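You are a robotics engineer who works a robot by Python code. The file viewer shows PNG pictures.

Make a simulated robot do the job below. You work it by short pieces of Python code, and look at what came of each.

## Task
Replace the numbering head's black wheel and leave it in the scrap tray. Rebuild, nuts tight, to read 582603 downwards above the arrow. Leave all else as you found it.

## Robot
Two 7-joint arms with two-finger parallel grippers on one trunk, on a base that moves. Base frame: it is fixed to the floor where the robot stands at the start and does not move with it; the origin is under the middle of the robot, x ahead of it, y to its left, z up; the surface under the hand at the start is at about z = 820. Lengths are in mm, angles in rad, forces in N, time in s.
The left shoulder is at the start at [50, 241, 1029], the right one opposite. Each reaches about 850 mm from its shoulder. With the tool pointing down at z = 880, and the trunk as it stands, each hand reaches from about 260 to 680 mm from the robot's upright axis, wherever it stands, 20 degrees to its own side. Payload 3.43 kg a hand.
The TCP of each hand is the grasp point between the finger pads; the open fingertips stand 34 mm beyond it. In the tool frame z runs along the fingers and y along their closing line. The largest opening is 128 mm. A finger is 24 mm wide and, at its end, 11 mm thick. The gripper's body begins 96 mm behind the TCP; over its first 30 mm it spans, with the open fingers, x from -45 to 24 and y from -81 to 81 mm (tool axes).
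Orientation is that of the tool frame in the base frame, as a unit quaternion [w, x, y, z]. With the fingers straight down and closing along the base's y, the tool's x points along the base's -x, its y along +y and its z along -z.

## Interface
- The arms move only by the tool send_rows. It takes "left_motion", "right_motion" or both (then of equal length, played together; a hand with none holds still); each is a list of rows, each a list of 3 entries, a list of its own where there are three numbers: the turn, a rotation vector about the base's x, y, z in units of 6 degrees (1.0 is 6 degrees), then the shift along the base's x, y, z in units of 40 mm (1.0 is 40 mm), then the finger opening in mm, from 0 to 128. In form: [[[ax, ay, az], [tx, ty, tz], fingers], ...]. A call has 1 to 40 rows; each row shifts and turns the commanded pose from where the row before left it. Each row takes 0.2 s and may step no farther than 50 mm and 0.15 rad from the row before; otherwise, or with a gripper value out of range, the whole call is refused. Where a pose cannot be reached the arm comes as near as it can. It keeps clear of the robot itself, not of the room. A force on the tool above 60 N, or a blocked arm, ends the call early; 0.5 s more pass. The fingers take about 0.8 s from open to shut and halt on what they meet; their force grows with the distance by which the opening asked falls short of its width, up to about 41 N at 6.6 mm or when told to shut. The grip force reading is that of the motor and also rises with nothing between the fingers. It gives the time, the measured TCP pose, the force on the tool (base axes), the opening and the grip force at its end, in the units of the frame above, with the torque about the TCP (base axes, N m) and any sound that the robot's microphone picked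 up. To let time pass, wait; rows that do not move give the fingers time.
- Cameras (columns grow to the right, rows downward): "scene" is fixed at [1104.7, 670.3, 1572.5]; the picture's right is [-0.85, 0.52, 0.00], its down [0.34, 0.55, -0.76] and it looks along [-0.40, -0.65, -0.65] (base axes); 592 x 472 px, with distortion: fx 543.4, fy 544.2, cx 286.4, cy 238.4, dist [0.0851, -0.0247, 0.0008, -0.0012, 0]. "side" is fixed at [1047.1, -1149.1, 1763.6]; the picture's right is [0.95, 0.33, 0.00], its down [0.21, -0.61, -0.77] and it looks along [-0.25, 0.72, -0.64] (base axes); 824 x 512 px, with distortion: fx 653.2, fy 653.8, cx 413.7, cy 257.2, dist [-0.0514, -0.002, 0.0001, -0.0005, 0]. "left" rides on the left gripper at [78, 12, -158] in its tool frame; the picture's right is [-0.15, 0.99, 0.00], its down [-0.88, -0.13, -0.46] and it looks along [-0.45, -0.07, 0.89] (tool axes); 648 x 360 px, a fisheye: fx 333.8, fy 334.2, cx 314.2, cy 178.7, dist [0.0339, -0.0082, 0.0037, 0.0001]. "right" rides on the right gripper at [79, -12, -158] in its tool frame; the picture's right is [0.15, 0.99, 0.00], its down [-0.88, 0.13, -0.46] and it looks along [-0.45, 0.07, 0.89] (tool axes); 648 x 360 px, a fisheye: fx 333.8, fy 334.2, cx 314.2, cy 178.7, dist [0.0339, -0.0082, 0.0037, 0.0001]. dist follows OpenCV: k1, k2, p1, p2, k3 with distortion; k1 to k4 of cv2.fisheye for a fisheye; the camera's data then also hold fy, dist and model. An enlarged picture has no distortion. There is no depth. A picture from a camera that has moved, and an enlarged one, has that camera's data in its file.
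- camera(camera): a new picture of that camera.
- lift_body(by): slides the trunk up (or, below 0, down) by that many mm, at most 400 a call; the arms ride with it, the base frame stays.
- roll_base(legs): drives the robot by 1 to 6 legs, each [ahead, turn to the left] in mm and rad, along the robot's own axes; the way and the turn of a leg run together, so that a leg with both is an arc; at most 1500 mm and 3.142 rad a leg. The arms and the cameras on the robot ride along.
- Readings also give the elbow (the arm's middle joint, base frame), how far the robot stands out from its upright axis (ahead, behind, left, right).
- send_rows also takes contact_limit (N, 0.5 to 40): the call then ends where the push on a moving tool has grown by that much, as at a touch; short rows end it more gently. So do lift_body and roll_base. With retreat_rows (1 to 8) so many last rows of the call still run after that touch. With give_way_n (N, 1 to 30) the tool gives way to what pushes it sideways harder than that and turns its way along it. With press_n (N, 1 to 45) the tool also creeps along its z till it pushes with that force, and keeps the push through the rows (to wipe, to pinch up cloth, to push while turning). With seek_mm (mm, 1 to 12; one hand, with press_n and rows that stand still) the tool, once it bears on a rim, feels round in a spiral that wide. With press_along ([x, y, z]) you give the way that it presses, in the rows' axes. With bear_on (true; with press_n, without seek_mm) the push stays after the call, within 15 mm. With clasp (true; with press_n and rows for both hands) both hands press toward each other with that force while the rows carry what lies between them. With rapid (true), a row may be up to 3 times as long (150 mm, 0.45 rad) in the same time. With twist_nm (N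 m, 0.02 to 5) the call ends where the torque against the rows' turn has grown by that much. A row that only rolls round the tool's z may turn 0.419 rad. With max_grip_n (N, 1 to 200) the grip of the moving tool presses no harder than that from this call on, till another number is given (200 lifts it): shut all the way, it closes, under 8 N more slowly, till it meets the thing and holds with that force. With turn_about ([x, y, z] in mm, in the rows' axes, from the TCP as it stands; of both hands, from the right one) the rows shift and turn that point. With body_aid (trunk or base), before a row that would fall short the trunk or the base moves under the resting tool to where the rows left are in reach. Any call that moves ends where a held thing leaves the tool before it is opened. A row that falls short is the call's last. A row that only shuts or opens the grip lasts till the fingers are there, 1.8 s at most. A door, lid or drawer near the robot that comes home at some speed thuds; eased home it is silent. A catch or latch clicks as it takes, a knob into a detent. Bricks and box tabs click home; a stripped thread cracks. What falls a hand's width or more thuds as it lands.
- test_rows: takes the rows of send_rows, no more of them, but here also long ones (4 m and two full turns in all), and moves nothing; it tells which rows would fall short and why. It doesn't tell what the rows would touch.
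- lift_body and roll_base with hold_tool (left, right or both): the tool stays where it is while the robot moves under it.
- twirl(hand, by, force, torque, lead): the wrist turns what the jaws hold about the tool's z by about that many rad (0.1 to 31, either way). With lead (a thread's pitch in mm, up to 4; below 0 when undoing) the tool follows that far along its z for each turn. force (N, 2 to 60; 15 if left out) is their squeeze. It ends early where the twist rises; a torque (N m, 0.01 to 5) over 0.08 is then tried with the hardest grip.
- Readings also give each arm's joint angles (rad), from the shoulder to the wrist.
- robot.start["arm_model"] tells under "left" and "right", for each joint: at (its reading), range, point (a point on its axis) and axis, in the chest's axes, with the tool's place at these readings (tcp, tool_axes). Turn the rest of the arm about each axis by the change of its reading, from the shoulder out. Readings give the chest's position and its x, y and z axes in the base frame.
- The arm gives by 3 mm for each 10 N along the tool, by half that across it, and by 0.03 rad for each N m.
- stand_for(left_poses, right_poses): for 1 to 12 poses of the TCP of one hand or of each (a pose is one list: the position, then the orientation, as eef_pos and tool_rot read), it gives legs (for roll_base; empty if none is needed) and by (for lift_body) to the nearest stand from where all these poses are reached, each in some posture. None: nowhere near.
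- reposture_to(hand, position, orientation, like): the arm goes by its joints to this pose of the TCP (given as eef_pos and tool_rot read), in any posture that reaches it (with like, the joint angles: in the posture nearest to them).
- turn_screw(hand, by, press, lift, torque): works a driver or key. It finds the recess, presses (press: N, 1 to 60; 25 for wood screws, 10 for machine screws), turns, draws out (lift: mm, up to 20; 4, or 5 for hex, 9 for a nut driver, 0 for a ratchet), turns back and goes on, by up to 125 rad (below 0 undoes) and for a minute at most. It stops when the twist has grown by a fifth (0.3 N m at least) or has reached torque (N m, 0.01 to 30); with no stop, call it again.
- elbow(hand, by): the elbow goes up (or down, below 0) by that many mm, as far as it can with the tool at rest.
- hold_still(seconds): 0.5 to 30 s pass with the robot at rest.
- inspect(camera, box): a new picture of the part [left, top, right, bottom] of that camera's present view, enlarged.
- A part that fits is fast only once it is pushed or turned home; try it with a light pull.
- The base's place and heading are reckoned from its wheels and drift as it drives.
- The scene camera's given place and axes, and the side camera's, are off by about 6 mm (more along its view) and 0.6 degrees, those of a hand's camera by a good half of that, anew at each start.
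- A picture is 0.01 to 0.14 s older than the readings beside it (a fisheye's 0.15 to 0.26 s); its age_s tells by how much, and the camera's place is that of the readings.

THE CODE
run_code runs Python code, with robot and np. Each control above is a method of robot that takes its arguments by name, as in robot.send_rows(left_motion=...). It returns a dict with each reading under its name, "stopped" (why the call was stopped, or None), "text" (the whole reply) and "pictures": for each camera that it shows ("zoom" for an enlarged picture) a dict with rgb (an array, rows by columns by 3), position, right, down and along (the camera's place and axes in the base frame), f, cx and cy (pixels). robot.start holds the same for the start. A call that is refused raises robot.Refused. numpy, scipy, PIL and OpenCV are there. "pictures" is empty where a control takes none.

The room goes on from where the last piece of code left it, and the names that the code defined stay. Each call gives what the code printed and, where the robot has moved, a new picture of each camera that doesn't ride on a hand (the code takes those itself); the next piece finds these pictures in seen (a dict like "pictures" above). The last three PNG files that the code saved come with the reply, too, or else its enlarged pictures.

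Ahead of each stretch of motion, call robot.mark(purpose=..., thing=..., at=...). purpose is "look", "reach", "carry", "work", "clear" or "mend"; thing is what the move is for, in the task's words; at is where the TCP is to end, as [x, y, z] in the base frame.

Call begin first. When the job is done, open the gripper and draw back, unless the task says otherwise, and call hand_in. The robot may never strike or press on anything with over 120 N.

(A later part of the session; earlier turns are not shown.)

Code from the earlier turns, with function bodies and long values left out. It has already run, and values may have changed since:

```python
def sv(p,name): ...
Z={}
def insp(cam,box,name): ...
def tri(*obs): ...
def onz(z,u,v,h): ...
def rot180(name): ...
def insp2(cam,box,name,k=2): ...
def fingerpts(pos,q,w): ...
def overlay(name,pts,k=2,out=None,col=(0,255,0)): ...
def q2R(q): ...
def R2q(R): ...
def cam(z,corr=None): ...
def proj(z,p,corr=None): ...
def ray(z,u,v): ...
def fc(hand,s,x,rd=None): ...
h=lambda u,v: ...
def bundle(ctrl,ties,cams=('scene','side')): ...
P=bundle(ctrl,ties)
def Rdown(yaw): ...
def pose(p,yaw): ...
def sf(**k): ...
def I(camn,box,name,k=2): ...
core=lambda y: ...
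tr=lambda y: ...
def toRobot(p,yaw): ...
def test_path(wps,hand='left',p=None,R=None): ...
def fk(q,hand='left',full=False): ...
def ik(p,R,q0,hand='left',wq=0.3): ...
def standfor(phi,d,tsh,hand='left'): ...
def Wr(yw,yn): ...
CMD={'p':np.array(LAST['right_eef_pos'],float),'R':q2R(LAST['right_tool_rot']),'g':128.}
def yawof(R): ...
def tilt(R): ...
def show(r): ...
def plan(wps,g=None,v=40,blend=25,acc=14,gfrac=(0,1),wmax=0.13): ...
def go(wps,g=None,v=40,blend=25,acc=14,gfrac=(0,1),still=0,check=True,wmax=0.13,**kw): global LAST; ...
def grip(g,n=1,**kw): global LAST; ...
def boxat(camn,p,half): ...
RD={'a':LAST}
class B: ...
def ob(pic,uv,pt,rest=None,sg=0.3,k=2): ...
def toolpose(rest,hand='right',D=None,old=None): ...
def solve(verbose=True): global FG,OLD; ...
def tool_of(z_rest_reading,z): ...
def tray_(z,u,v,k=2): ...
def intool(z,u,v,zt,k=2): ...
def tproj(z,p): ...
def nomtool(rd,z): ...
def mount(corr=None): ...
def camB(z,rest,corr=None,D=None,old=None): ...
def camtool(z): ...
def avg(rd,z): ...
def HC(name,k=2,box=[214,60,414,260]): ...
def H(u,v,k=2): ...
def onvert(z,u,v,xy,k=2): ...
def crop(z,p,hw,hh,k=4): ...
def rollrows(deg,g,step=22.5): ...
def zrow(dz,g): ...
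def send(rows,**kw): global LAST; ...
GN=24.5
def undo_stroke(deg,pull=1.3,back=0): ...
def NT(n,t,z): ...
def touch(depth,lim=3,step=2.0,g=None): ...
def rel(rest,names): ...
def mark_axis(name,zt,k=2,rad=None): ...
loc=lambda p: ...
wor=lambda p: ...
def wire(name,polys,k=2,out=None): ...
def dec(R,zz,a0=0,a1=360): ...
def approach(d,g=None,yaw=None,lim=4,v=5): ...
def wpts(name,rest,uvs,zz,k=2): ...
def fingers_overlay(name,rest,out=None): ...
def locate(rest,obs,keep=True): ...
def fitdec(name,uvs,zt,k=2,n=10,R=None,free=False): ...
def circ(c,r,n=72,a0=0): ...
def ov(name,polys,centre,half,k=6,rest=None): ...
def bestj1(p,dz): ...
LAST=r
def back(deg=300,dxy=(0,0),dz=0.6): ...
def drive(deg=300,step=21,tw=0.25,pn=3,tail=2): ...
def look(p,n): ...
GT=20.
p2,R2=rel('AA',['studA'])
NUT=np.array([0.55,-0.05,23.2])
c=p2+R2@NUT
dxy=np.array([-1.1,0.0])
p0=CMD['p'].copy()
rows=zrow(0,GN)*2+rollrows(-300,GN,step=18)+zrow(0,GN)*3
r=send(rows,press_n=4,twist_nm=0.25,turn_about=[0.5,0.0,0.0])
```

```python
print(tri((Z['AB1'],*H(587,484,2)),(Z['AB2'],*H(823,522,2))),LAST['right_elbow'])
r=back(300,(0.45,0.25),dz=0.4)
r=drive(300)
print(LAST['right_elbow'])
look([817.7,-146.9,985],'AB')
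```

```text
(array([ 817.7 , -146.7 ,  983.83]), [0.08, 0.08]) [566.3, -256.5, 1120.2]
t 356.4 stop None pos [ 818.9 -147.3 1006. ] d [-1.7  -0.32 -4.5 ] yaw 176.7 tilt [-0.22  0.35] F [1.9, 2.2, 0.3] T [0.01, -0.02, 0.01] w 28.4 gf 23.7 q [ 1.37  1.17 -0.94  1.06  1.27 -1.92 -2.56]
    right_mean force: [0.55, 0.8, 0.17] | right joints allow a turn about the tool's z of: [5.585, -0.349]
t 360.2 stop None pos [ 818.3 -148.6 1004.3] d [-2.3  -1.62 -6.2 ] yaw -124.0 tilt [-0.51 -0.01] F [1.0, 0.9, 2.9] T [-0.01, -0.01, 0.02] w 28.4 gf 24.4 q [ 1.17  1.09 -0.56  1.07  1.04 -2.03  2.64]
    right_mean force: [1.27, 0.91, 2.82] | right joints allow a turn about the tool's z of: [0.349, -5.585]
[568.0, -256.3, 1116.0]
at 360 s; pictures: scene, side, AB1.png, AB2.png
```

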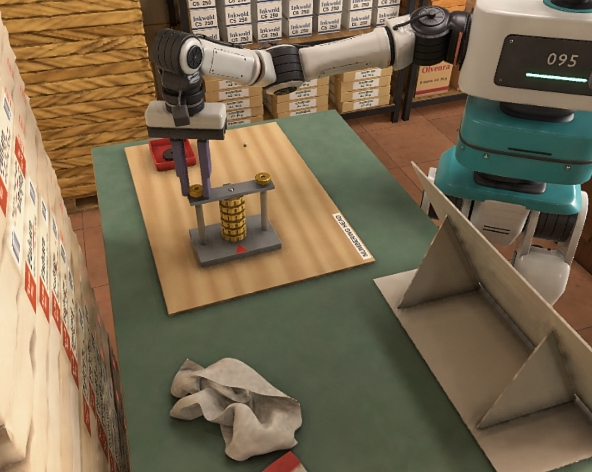

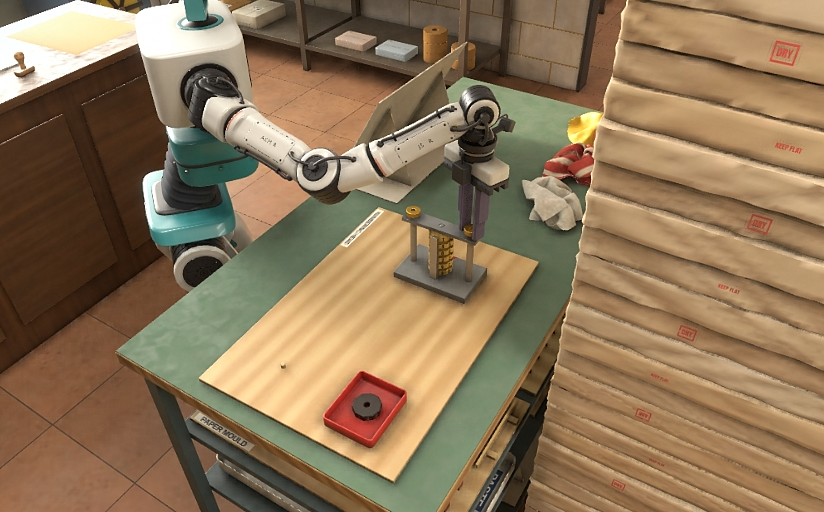

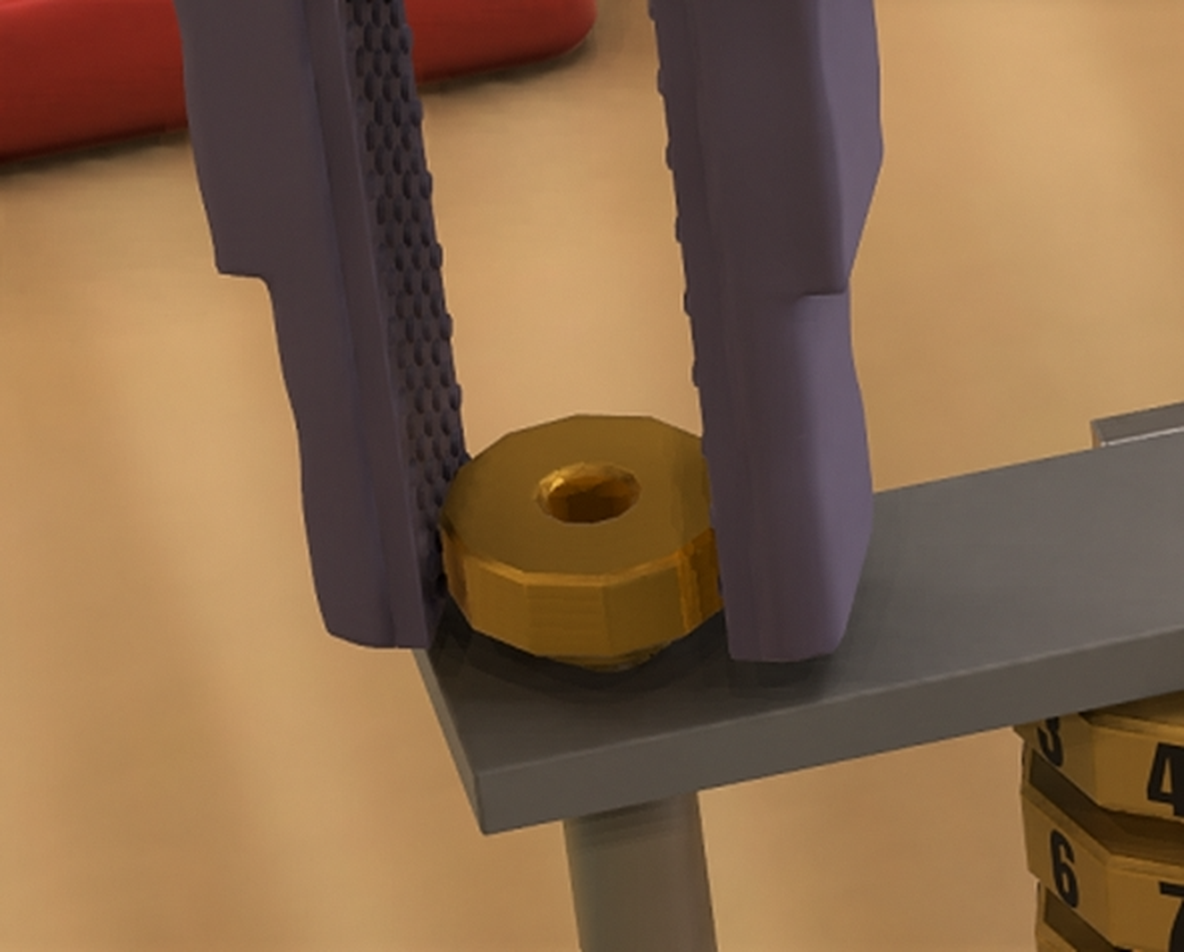

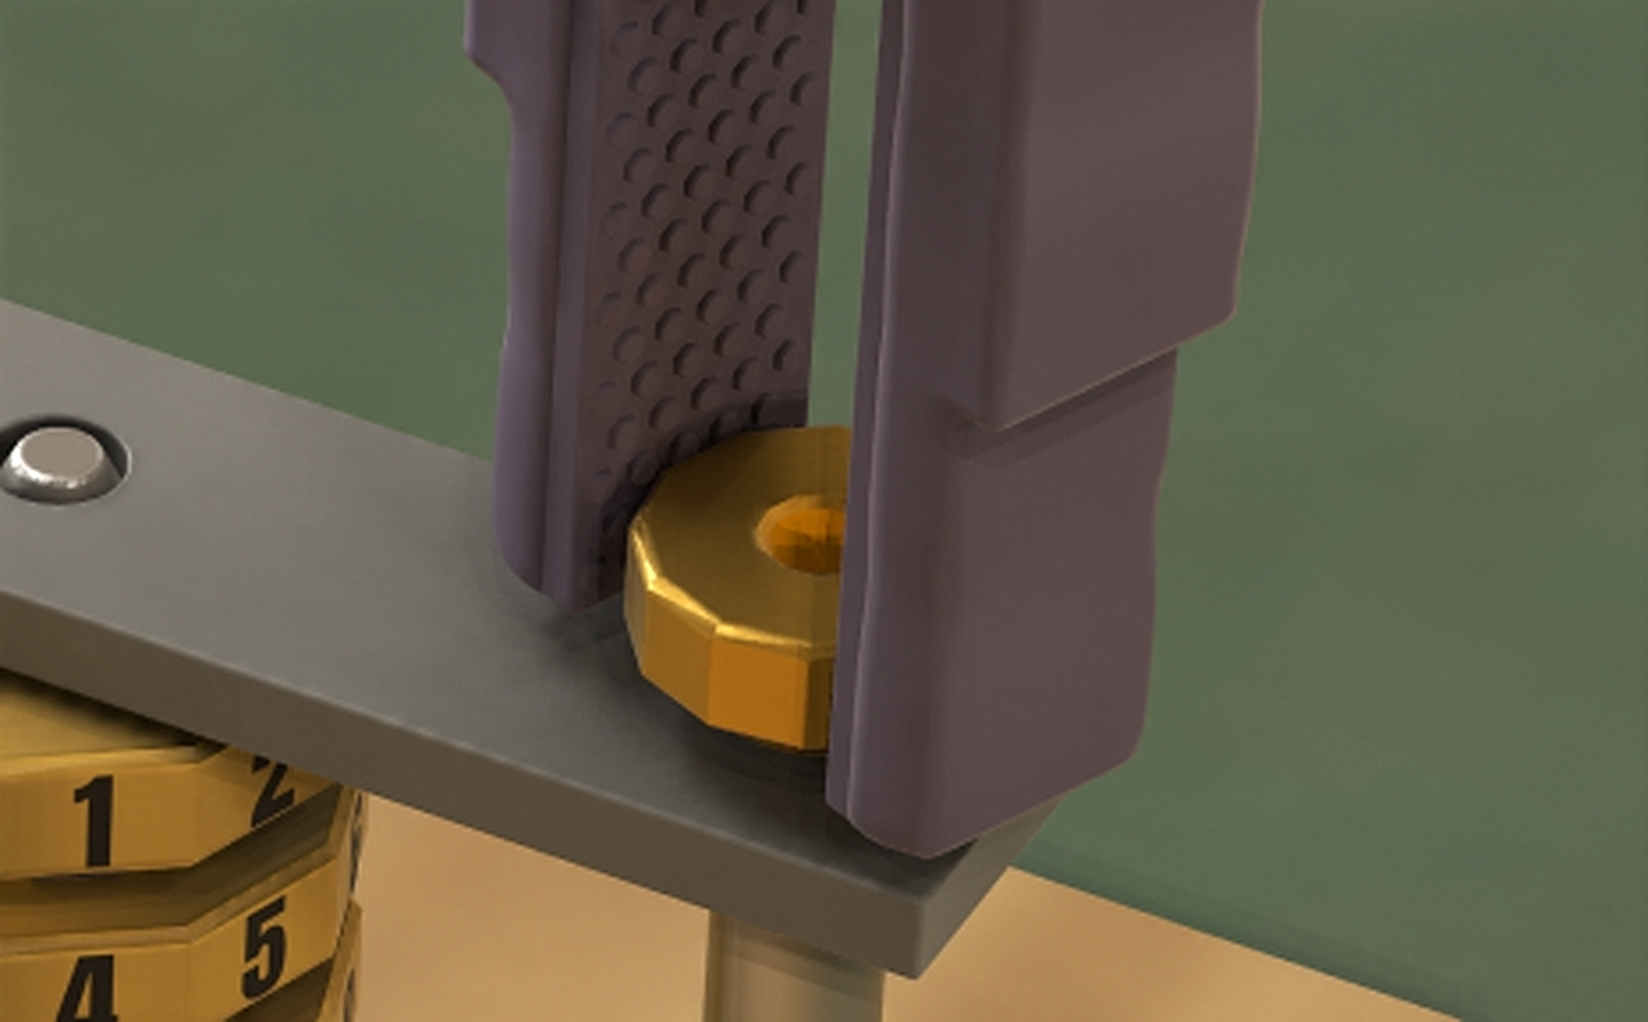

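```python
for i in range(2):
    r=back(300,(0.15,0.1) if i==0 else (0,0),dz=2.6)
    r=drive(304)
    if r['stopped']: break
print(LAST['right_elbow'])
look([817.7,-146.9,985],'AB')
```

```text
t 365.4 stop None pos [ 816.9 -146.5 1005.6] d [-3.85  0.38 -1.3 ] yaw 176.1 tilt [-0.1   0.58] F [-0.1, -0.2, 0.2] T [-0.01, 0.0, 0.05] w 28.4 gf 24.0 q [ 1.37  1.17 -0.94  1.06  1.27 -1.93 -2.55]
    right_mean force: [-0.25, 0.12, -0.14] | right joints allow a turn about the tool's z of: [5.585, -0.349]
t 369.2 stop None pos [ 816.5 -148.2 1006.2] d [-4.25 -1.32 -0.7 ] yaw -128.2 tilt [-0.31 -0.15] F [3.1, -1.5, 2.7] T [0.0, 0.05, 0.05] w 28.4 gf 24.2 q [ 1.16  1.09 -0.55  1.08  1.04 -2.03  2.72]
    right_mean force: [3.23, -1.35, 2.71] | right joints allow a turn about the tool's z of: [0.175, -5.76]
t 374.4 stop None pos [ 818.3 -146.9 1006. ] d [-2.45 -0.02 -2.8 ] yaw 172.3 tilt [0.03 0.46] F [2.3, 2.2, 0.9] T [0.0, -0.01, 0.02] w 28.4 gf 23.8 q [ 1.37  1.18 -0.94  1.06  1.28 -1.92 -2.48]
    right_mean force: [0.66, 1.37, 0.02] | right joints allow a turn about the tool's z of: [5.411, -0.524]
t 378.2 stop None pos [ 817.3 -147.1 1004.9] d [-3.45 -0.22 -3.9 ] yaw -131.8 tilt [-0.56  0.13] F [1.4, 1.4, 2.9] T [0.02, 0.01, 0.04] w 28.4 gf 23.9 q [ 1.17  1.09 -0.55  1.07  1.04 -2.03  2.78]
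    right_mean force: [1.05, 0.66, 2.97] | right joints allow a turn about the tool's z of: [0.175, -5.76]
[568.0, -257.0, 1116.8]
at 378 s; pictures: scene, side, AB1.png, AB2.png
```

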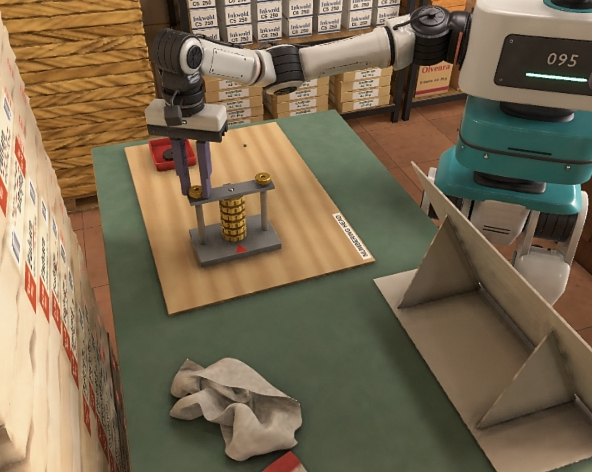

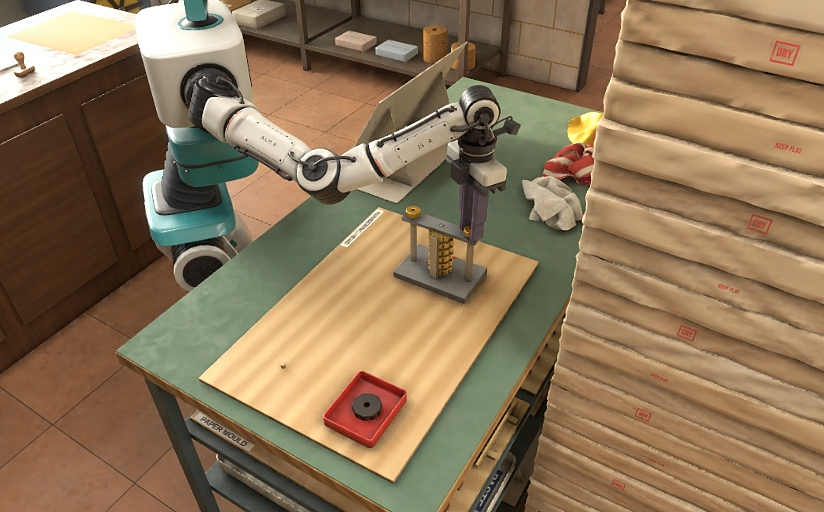

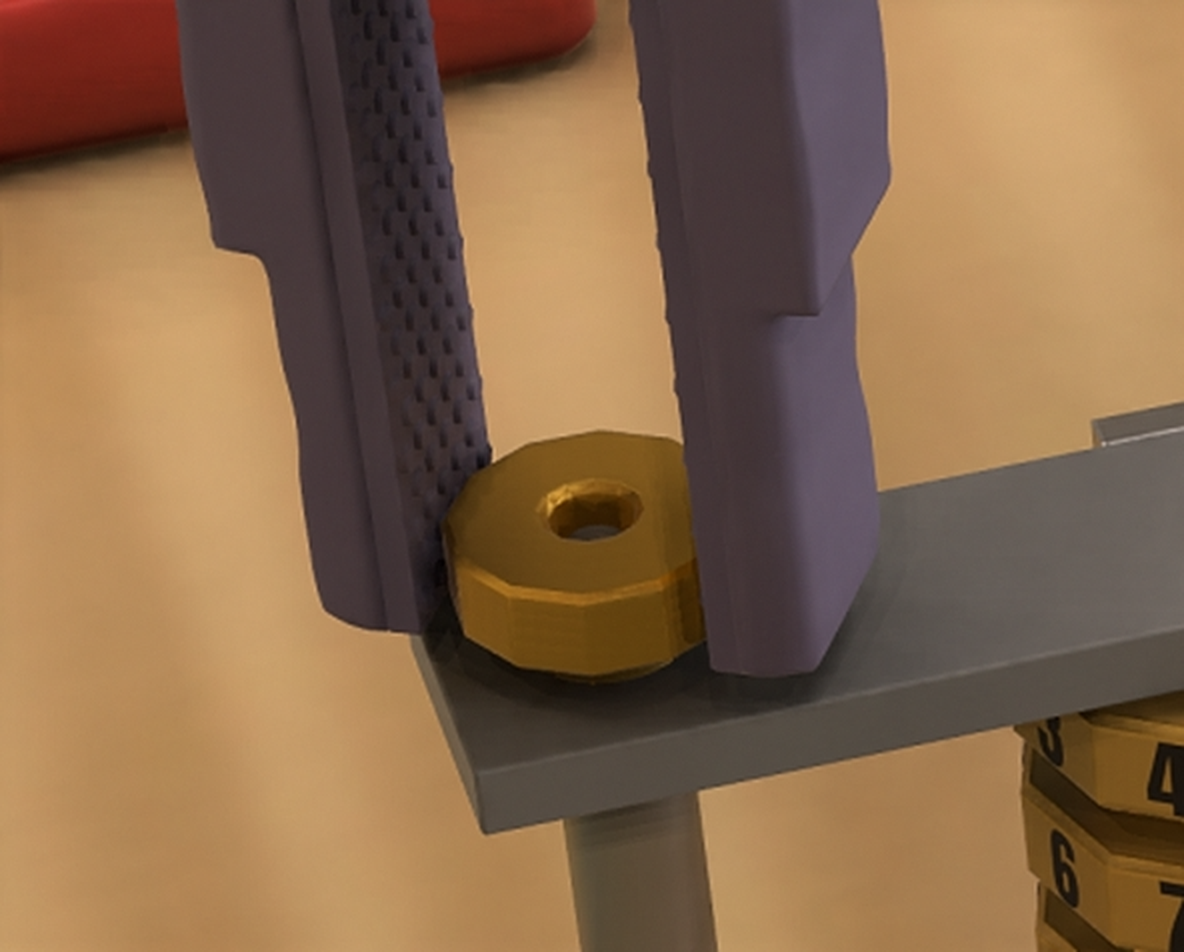

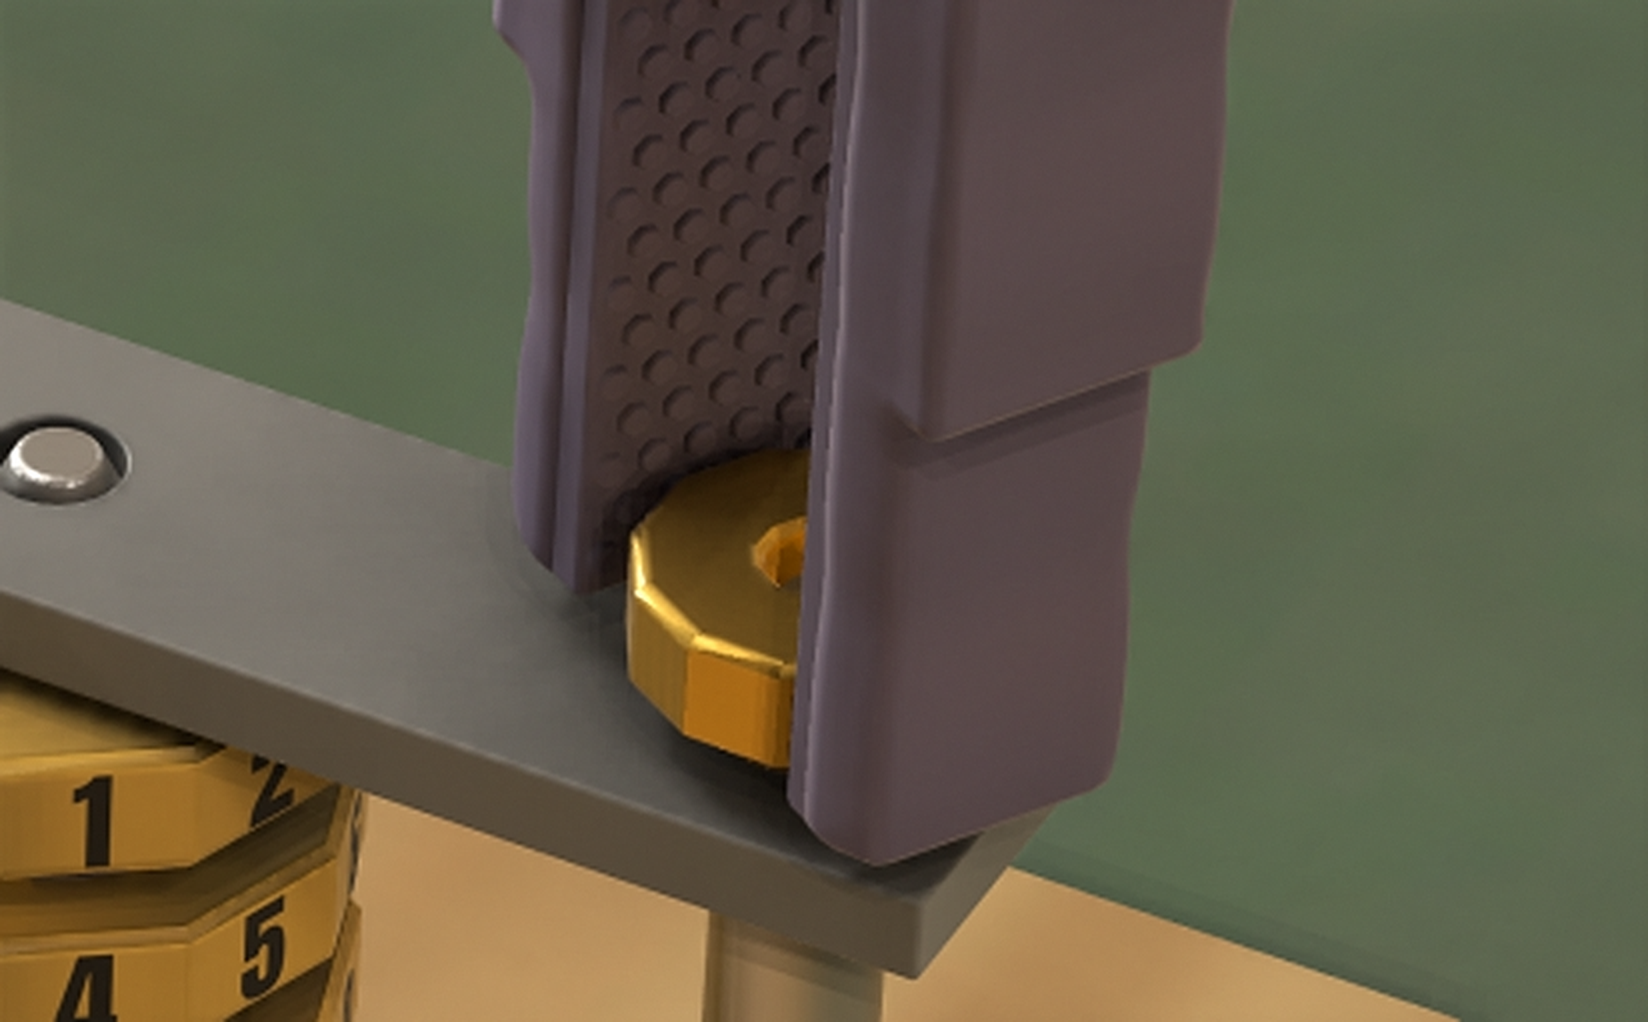

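```python
r=send(zrow(0,37)+[[[0,0,0],[0.2/40,0,1.2/40],37.]]+rollrows(300,37)+zrow(0,GT)*2)
st=[9]+[19]*8+[15,10,7]+[5]*22
rows=[[[0,0,-a/6],[0,0,0],GT] for a in st]
r=send(rows,press_n=3,twist_nm=0.3)
look([817.7,-146.9,985],'AB');HC('AB3')
```

```text
t 383.8 stop None pos [ 817.2 -146.7 1004.5] d [-3.75  0.18 -1.6 ] yaw 168.2 tilt [-0.43  0.28] F [0.6, -0.9, 0.2] T [0.01, -0.01, -0.03] w 28.3 gf 40.2 q [ 1.35  1.18 -0.93  1.07  1.27 -1.92 -2.41]
    right_mean force: [0.31, -0.03, 0.27] | right joints allow a turn about the tool's z of: [5.411, -0.524]
t 389.4 stop stopped in row 24 (right hand): the torque grew by the amount asked; the commanded pose is now the measured one pos [ 817.8 -146.9 1002.8] d [-3.15 -0.02 -3.3 ] yaw -82.3 tilt [-0.23 -0.26] F [0.5, 0.2, 0.5] T [-0.02, 0.02, -0.22] w 28.3 gf 40.5 q [ 1.14  1.08 -0.52  1.09  1.03 -2.03  1.91]
    right joints allow a turn about the tool's z of: [1.047, -4.887] | stopped in row 24 (right hand): the torque grew by the amount asked; the commanded pose is now the measured one
at 389 s; pictures: scene, side, AB1.png, AB2.png, AB3.png
```

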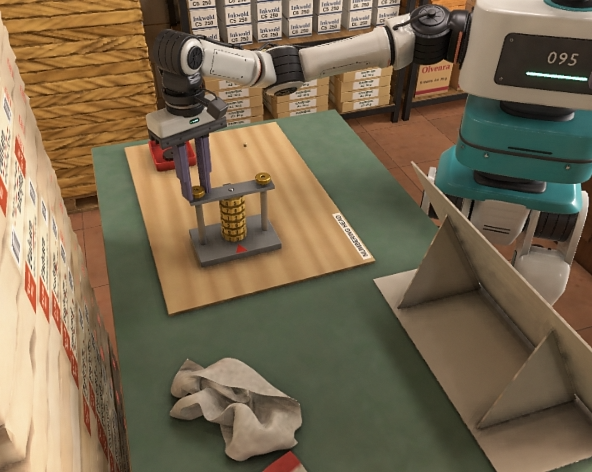

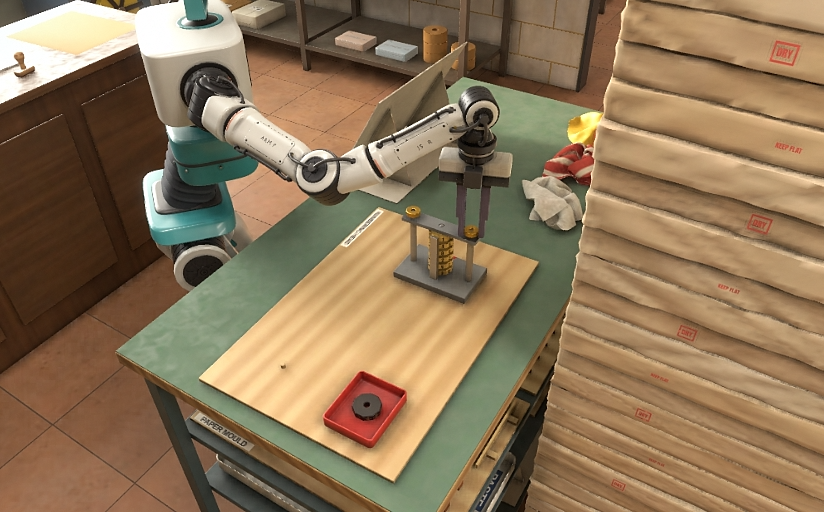

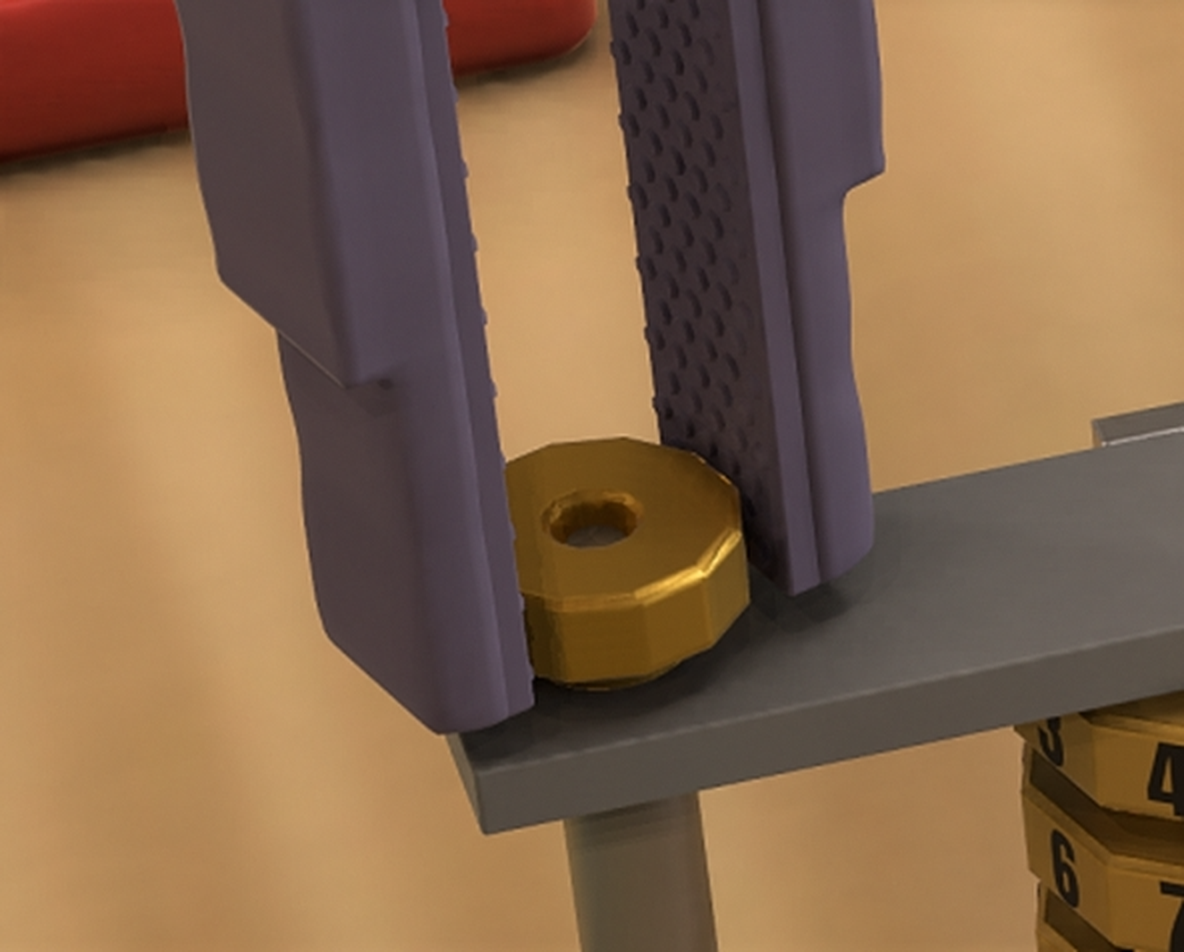

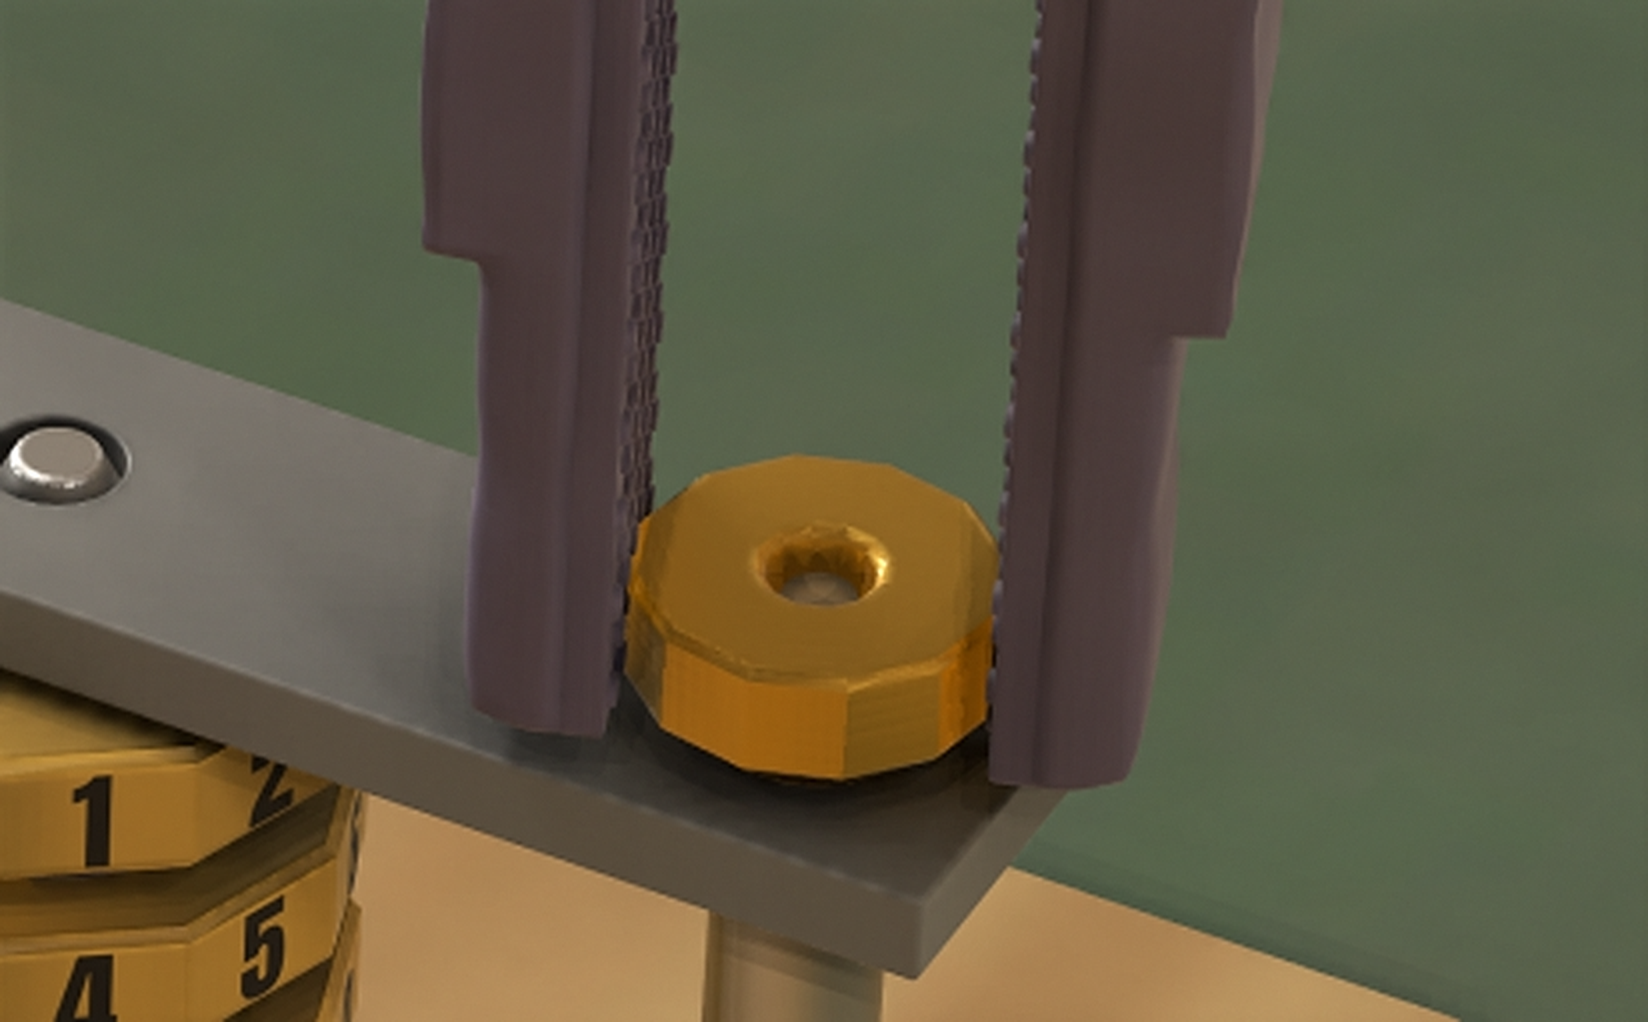

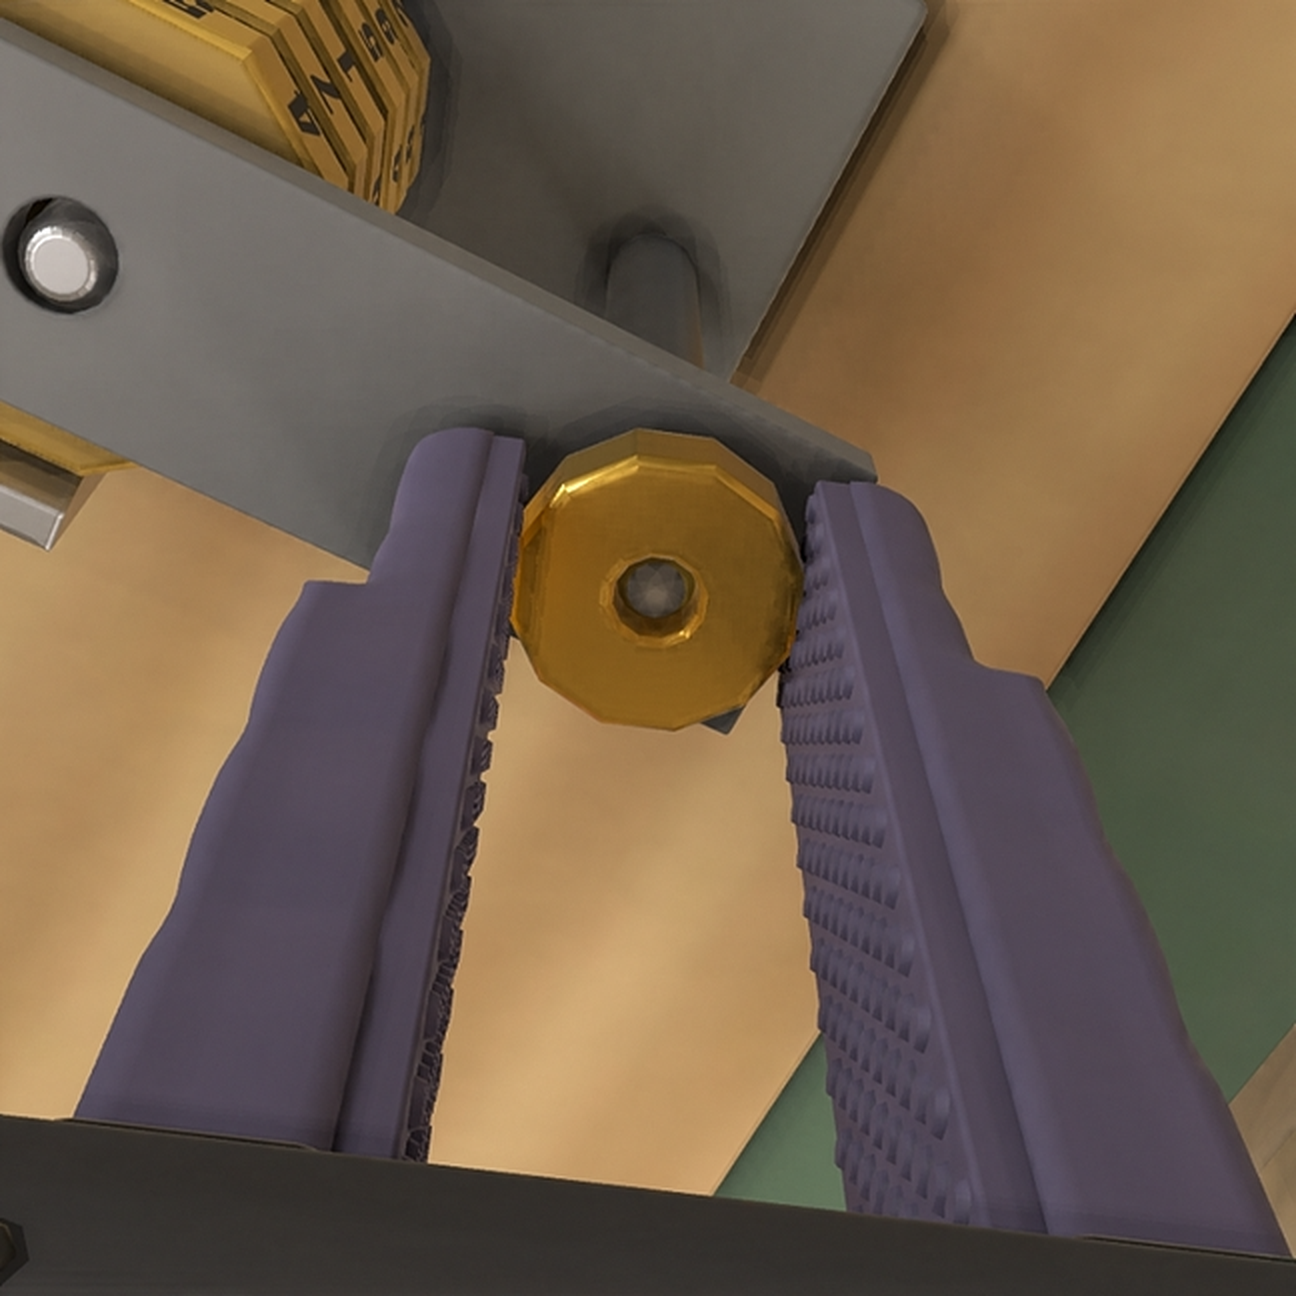

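```python
print(tri((Z['AB1'],*H(592,517,2)),(Z['AB2'],*H(821,564,2))))
CMD['p']=np.array([820.9,-146.9,1003.5]);CMD['R']=Rdown(-82.1);CMD['g']=GT
r=send([[[0,0,-1.5/6],[0,0,0],GT]]*5+zrow(0,GT)*2);print(r['text'].split('\n')[-3:])
look([817.7,-146.9,985],'AC');HC('AC3')
```

```text
(array([ 817.71, -146.69,  979.82]), [0.02, 0.02])
t 390.8 stop None pos [ 817.9 -146.7 1002.7] d [-3.   0.2 -0.8] yaw -88.2 tilt [-0.48 -0.17] F [-1.5, 1.5, 0.3] T [0.03, 0.14, 0.33] w 28.3 gf 40.8 q [ 1.21  1.12 -0.67  1.08  1.12 -1.99  2.04]
    right_mean force: [-1.73, 1.19, -0.5] | right joints allow a turn about the tool's z of: [0.873, -5.061]
['stands out: [525.0, 280.0, 343.0, 651.0]', 'chest position: [83.1, -0.4, 1162.8]', 'chest axes: [[0.7554, 0.6553, 0.0001], [-0.6553, 0.7554, -0.0002], [-0.0002, 0.0001, 1.0]]']
at 391 s; pictures: scene, side, AC1.png, AC2.png, AC3.png
```

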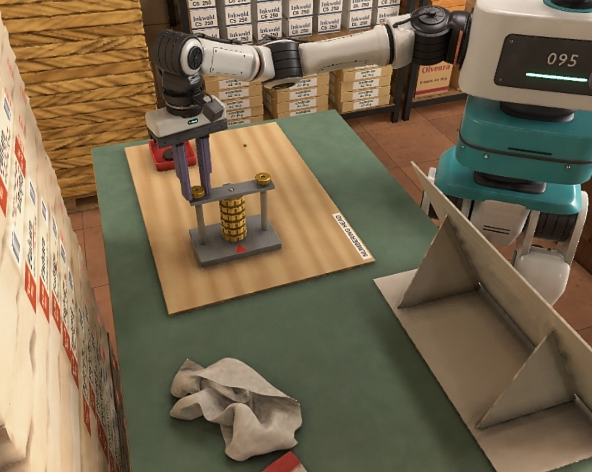

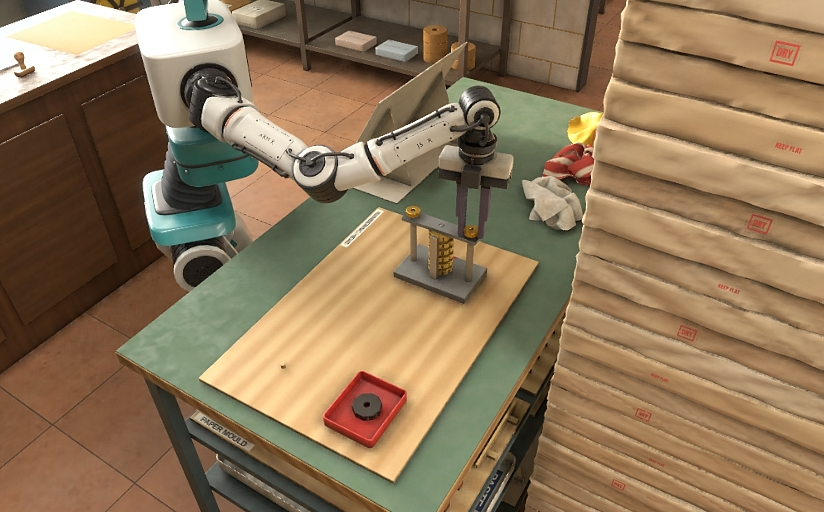

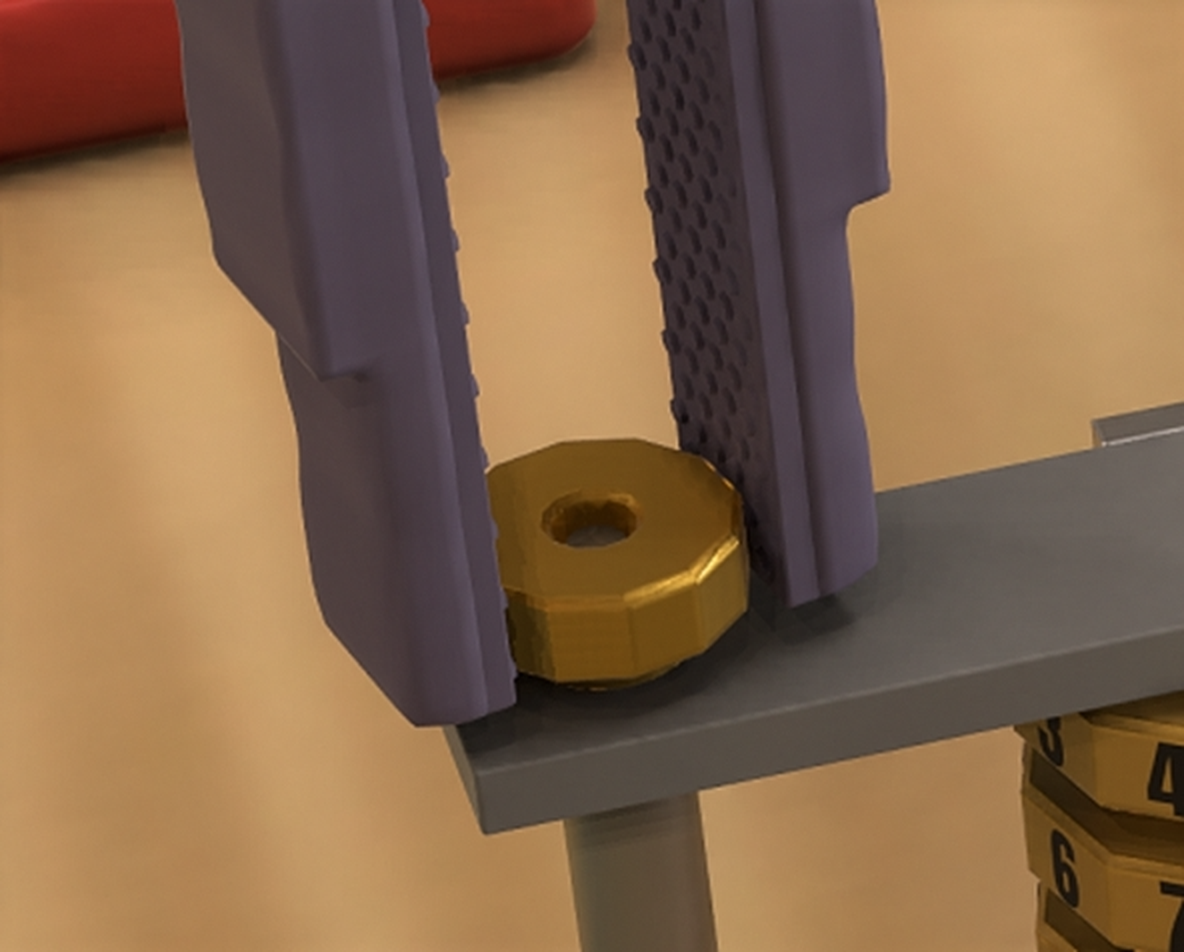

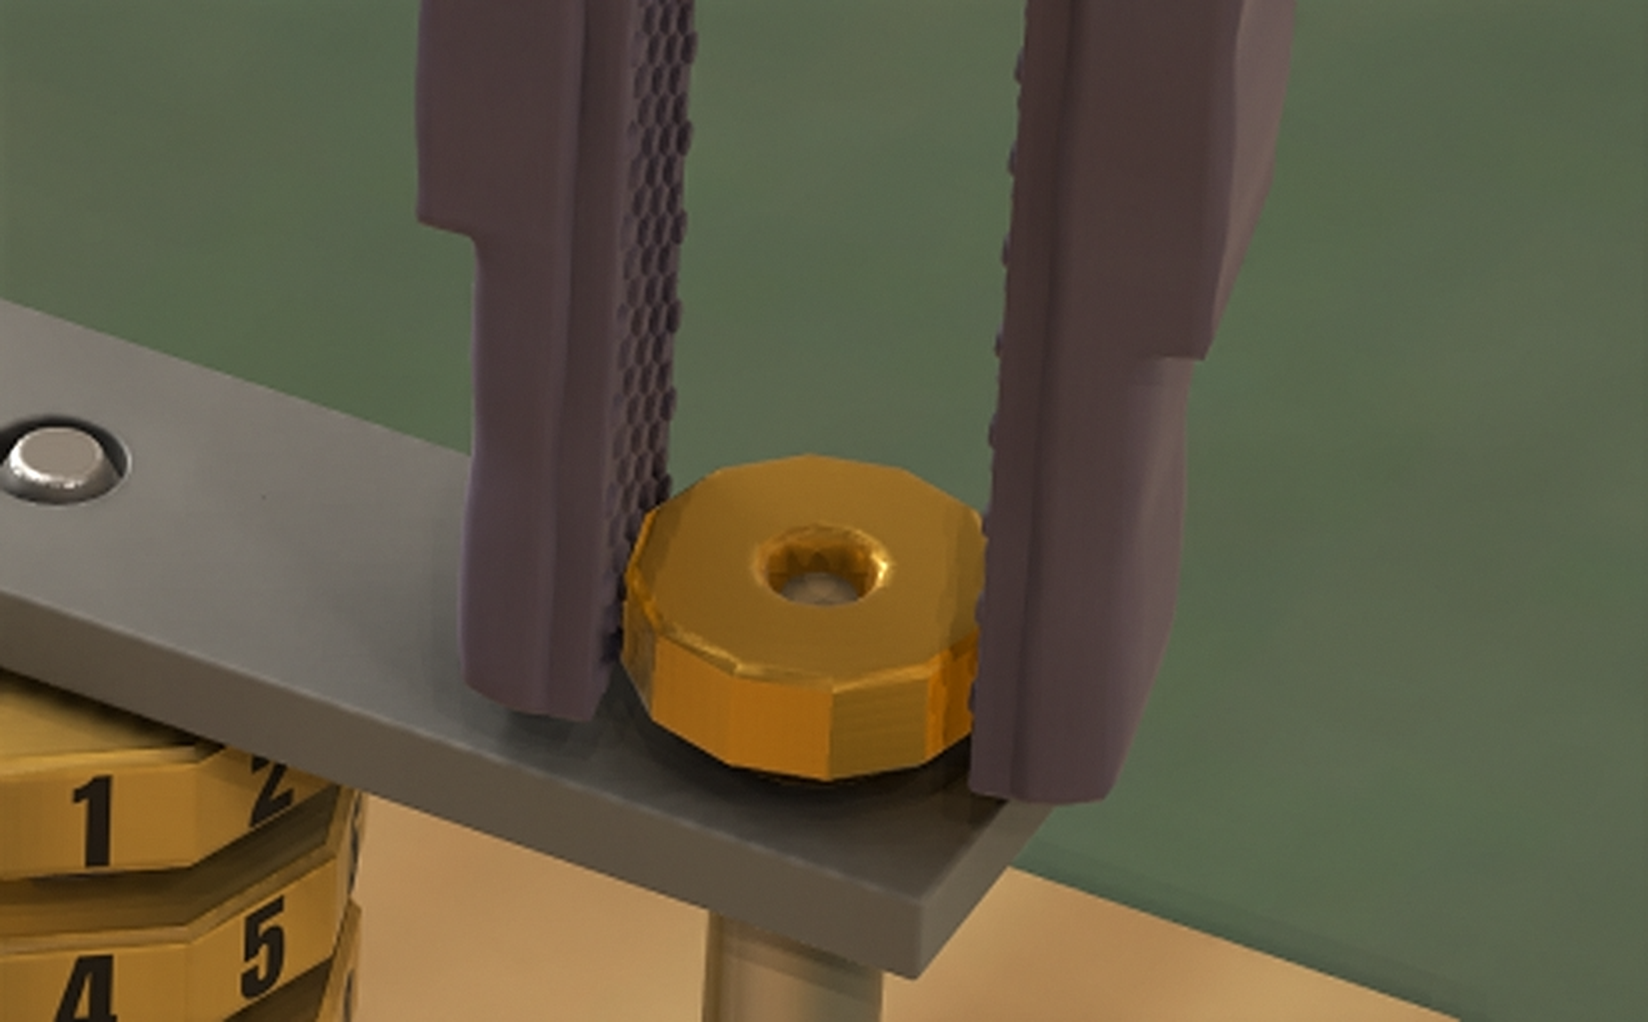

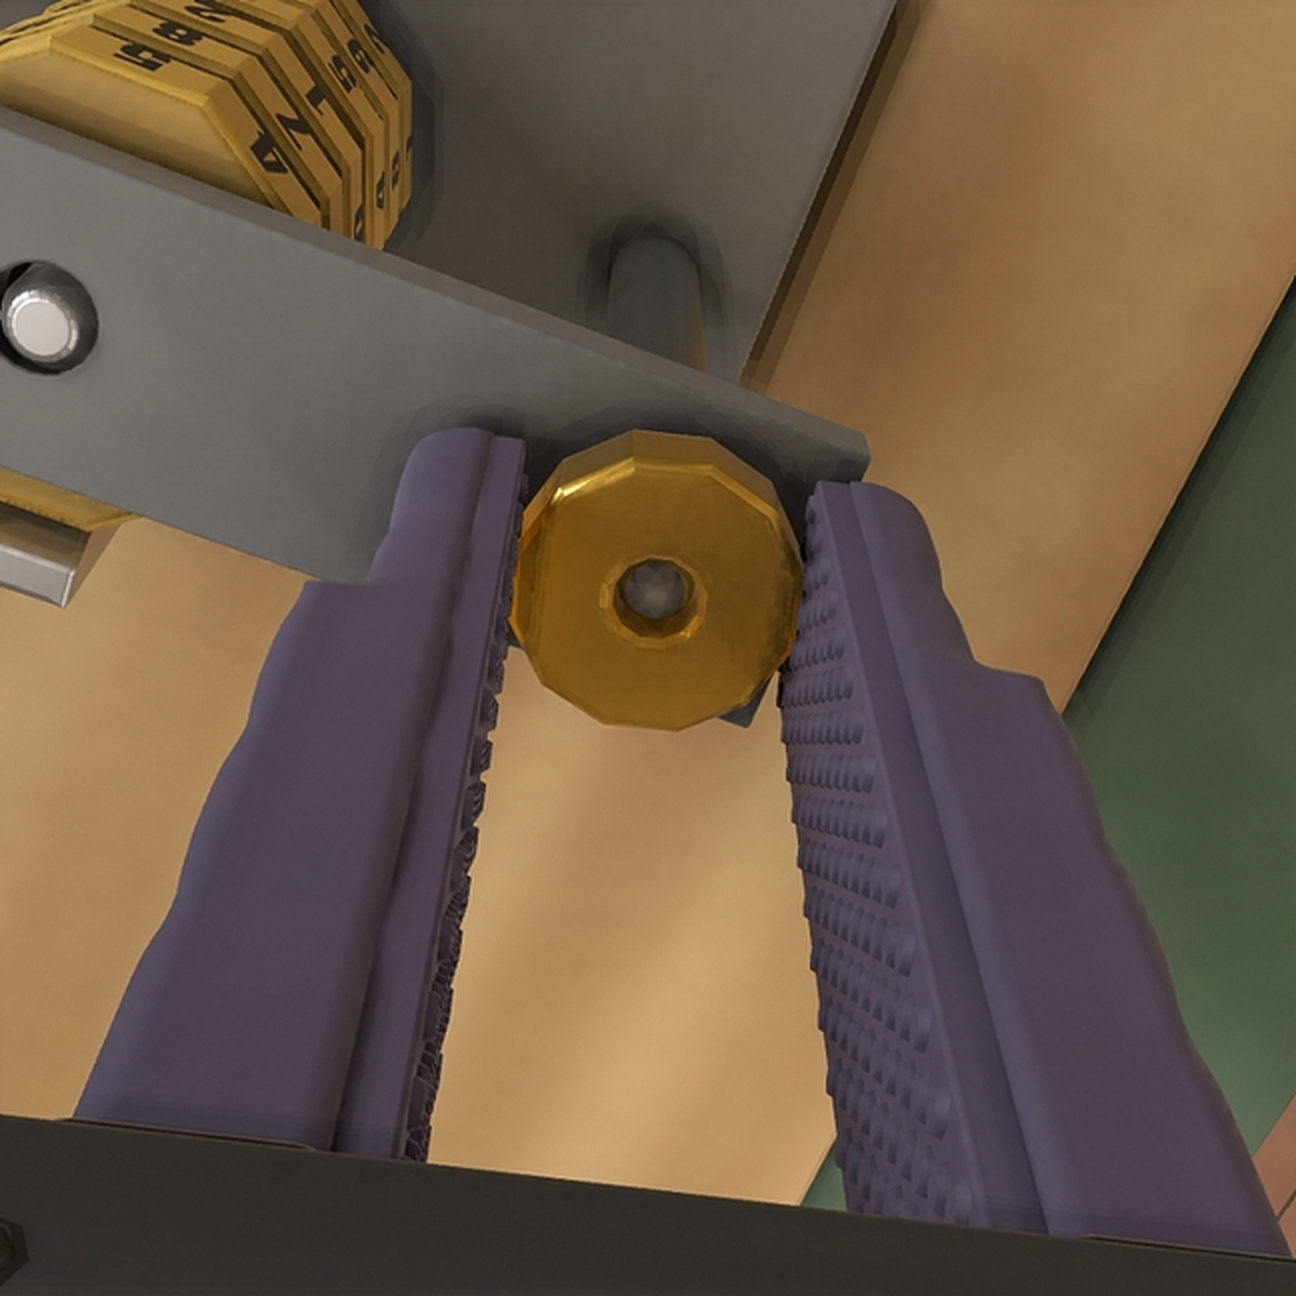

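```python
r=send([[[0,0,-1.4/6],[0,0,0],GT]]*3+zrow(0,GT)*2)
HC('AD3');print([k for k in r if 'sound' in k or 'heard' in k], r.get('sound'))
```

```text
t 391.9 stop None pos [ 818.  -147.1 1002.7] d [-2.9 -0.2 -0.8] yaw -92.4 tilt [-0.48  0.17] F [-3.7, 0.9, -0.3] T [-0.05, -0.08, 0.44] w 28.2 gf 41.2 q [ 1.24  1.13 -0.72  1.07  1.16 -1.97  2.12]
    right_mean force: [-2.98, 1.14, 0.35] | right joints allow a turn about the tool's z of: [0.873, -5.061]
[] None
at 392 s; pictures: scene, side, AD3.png
```

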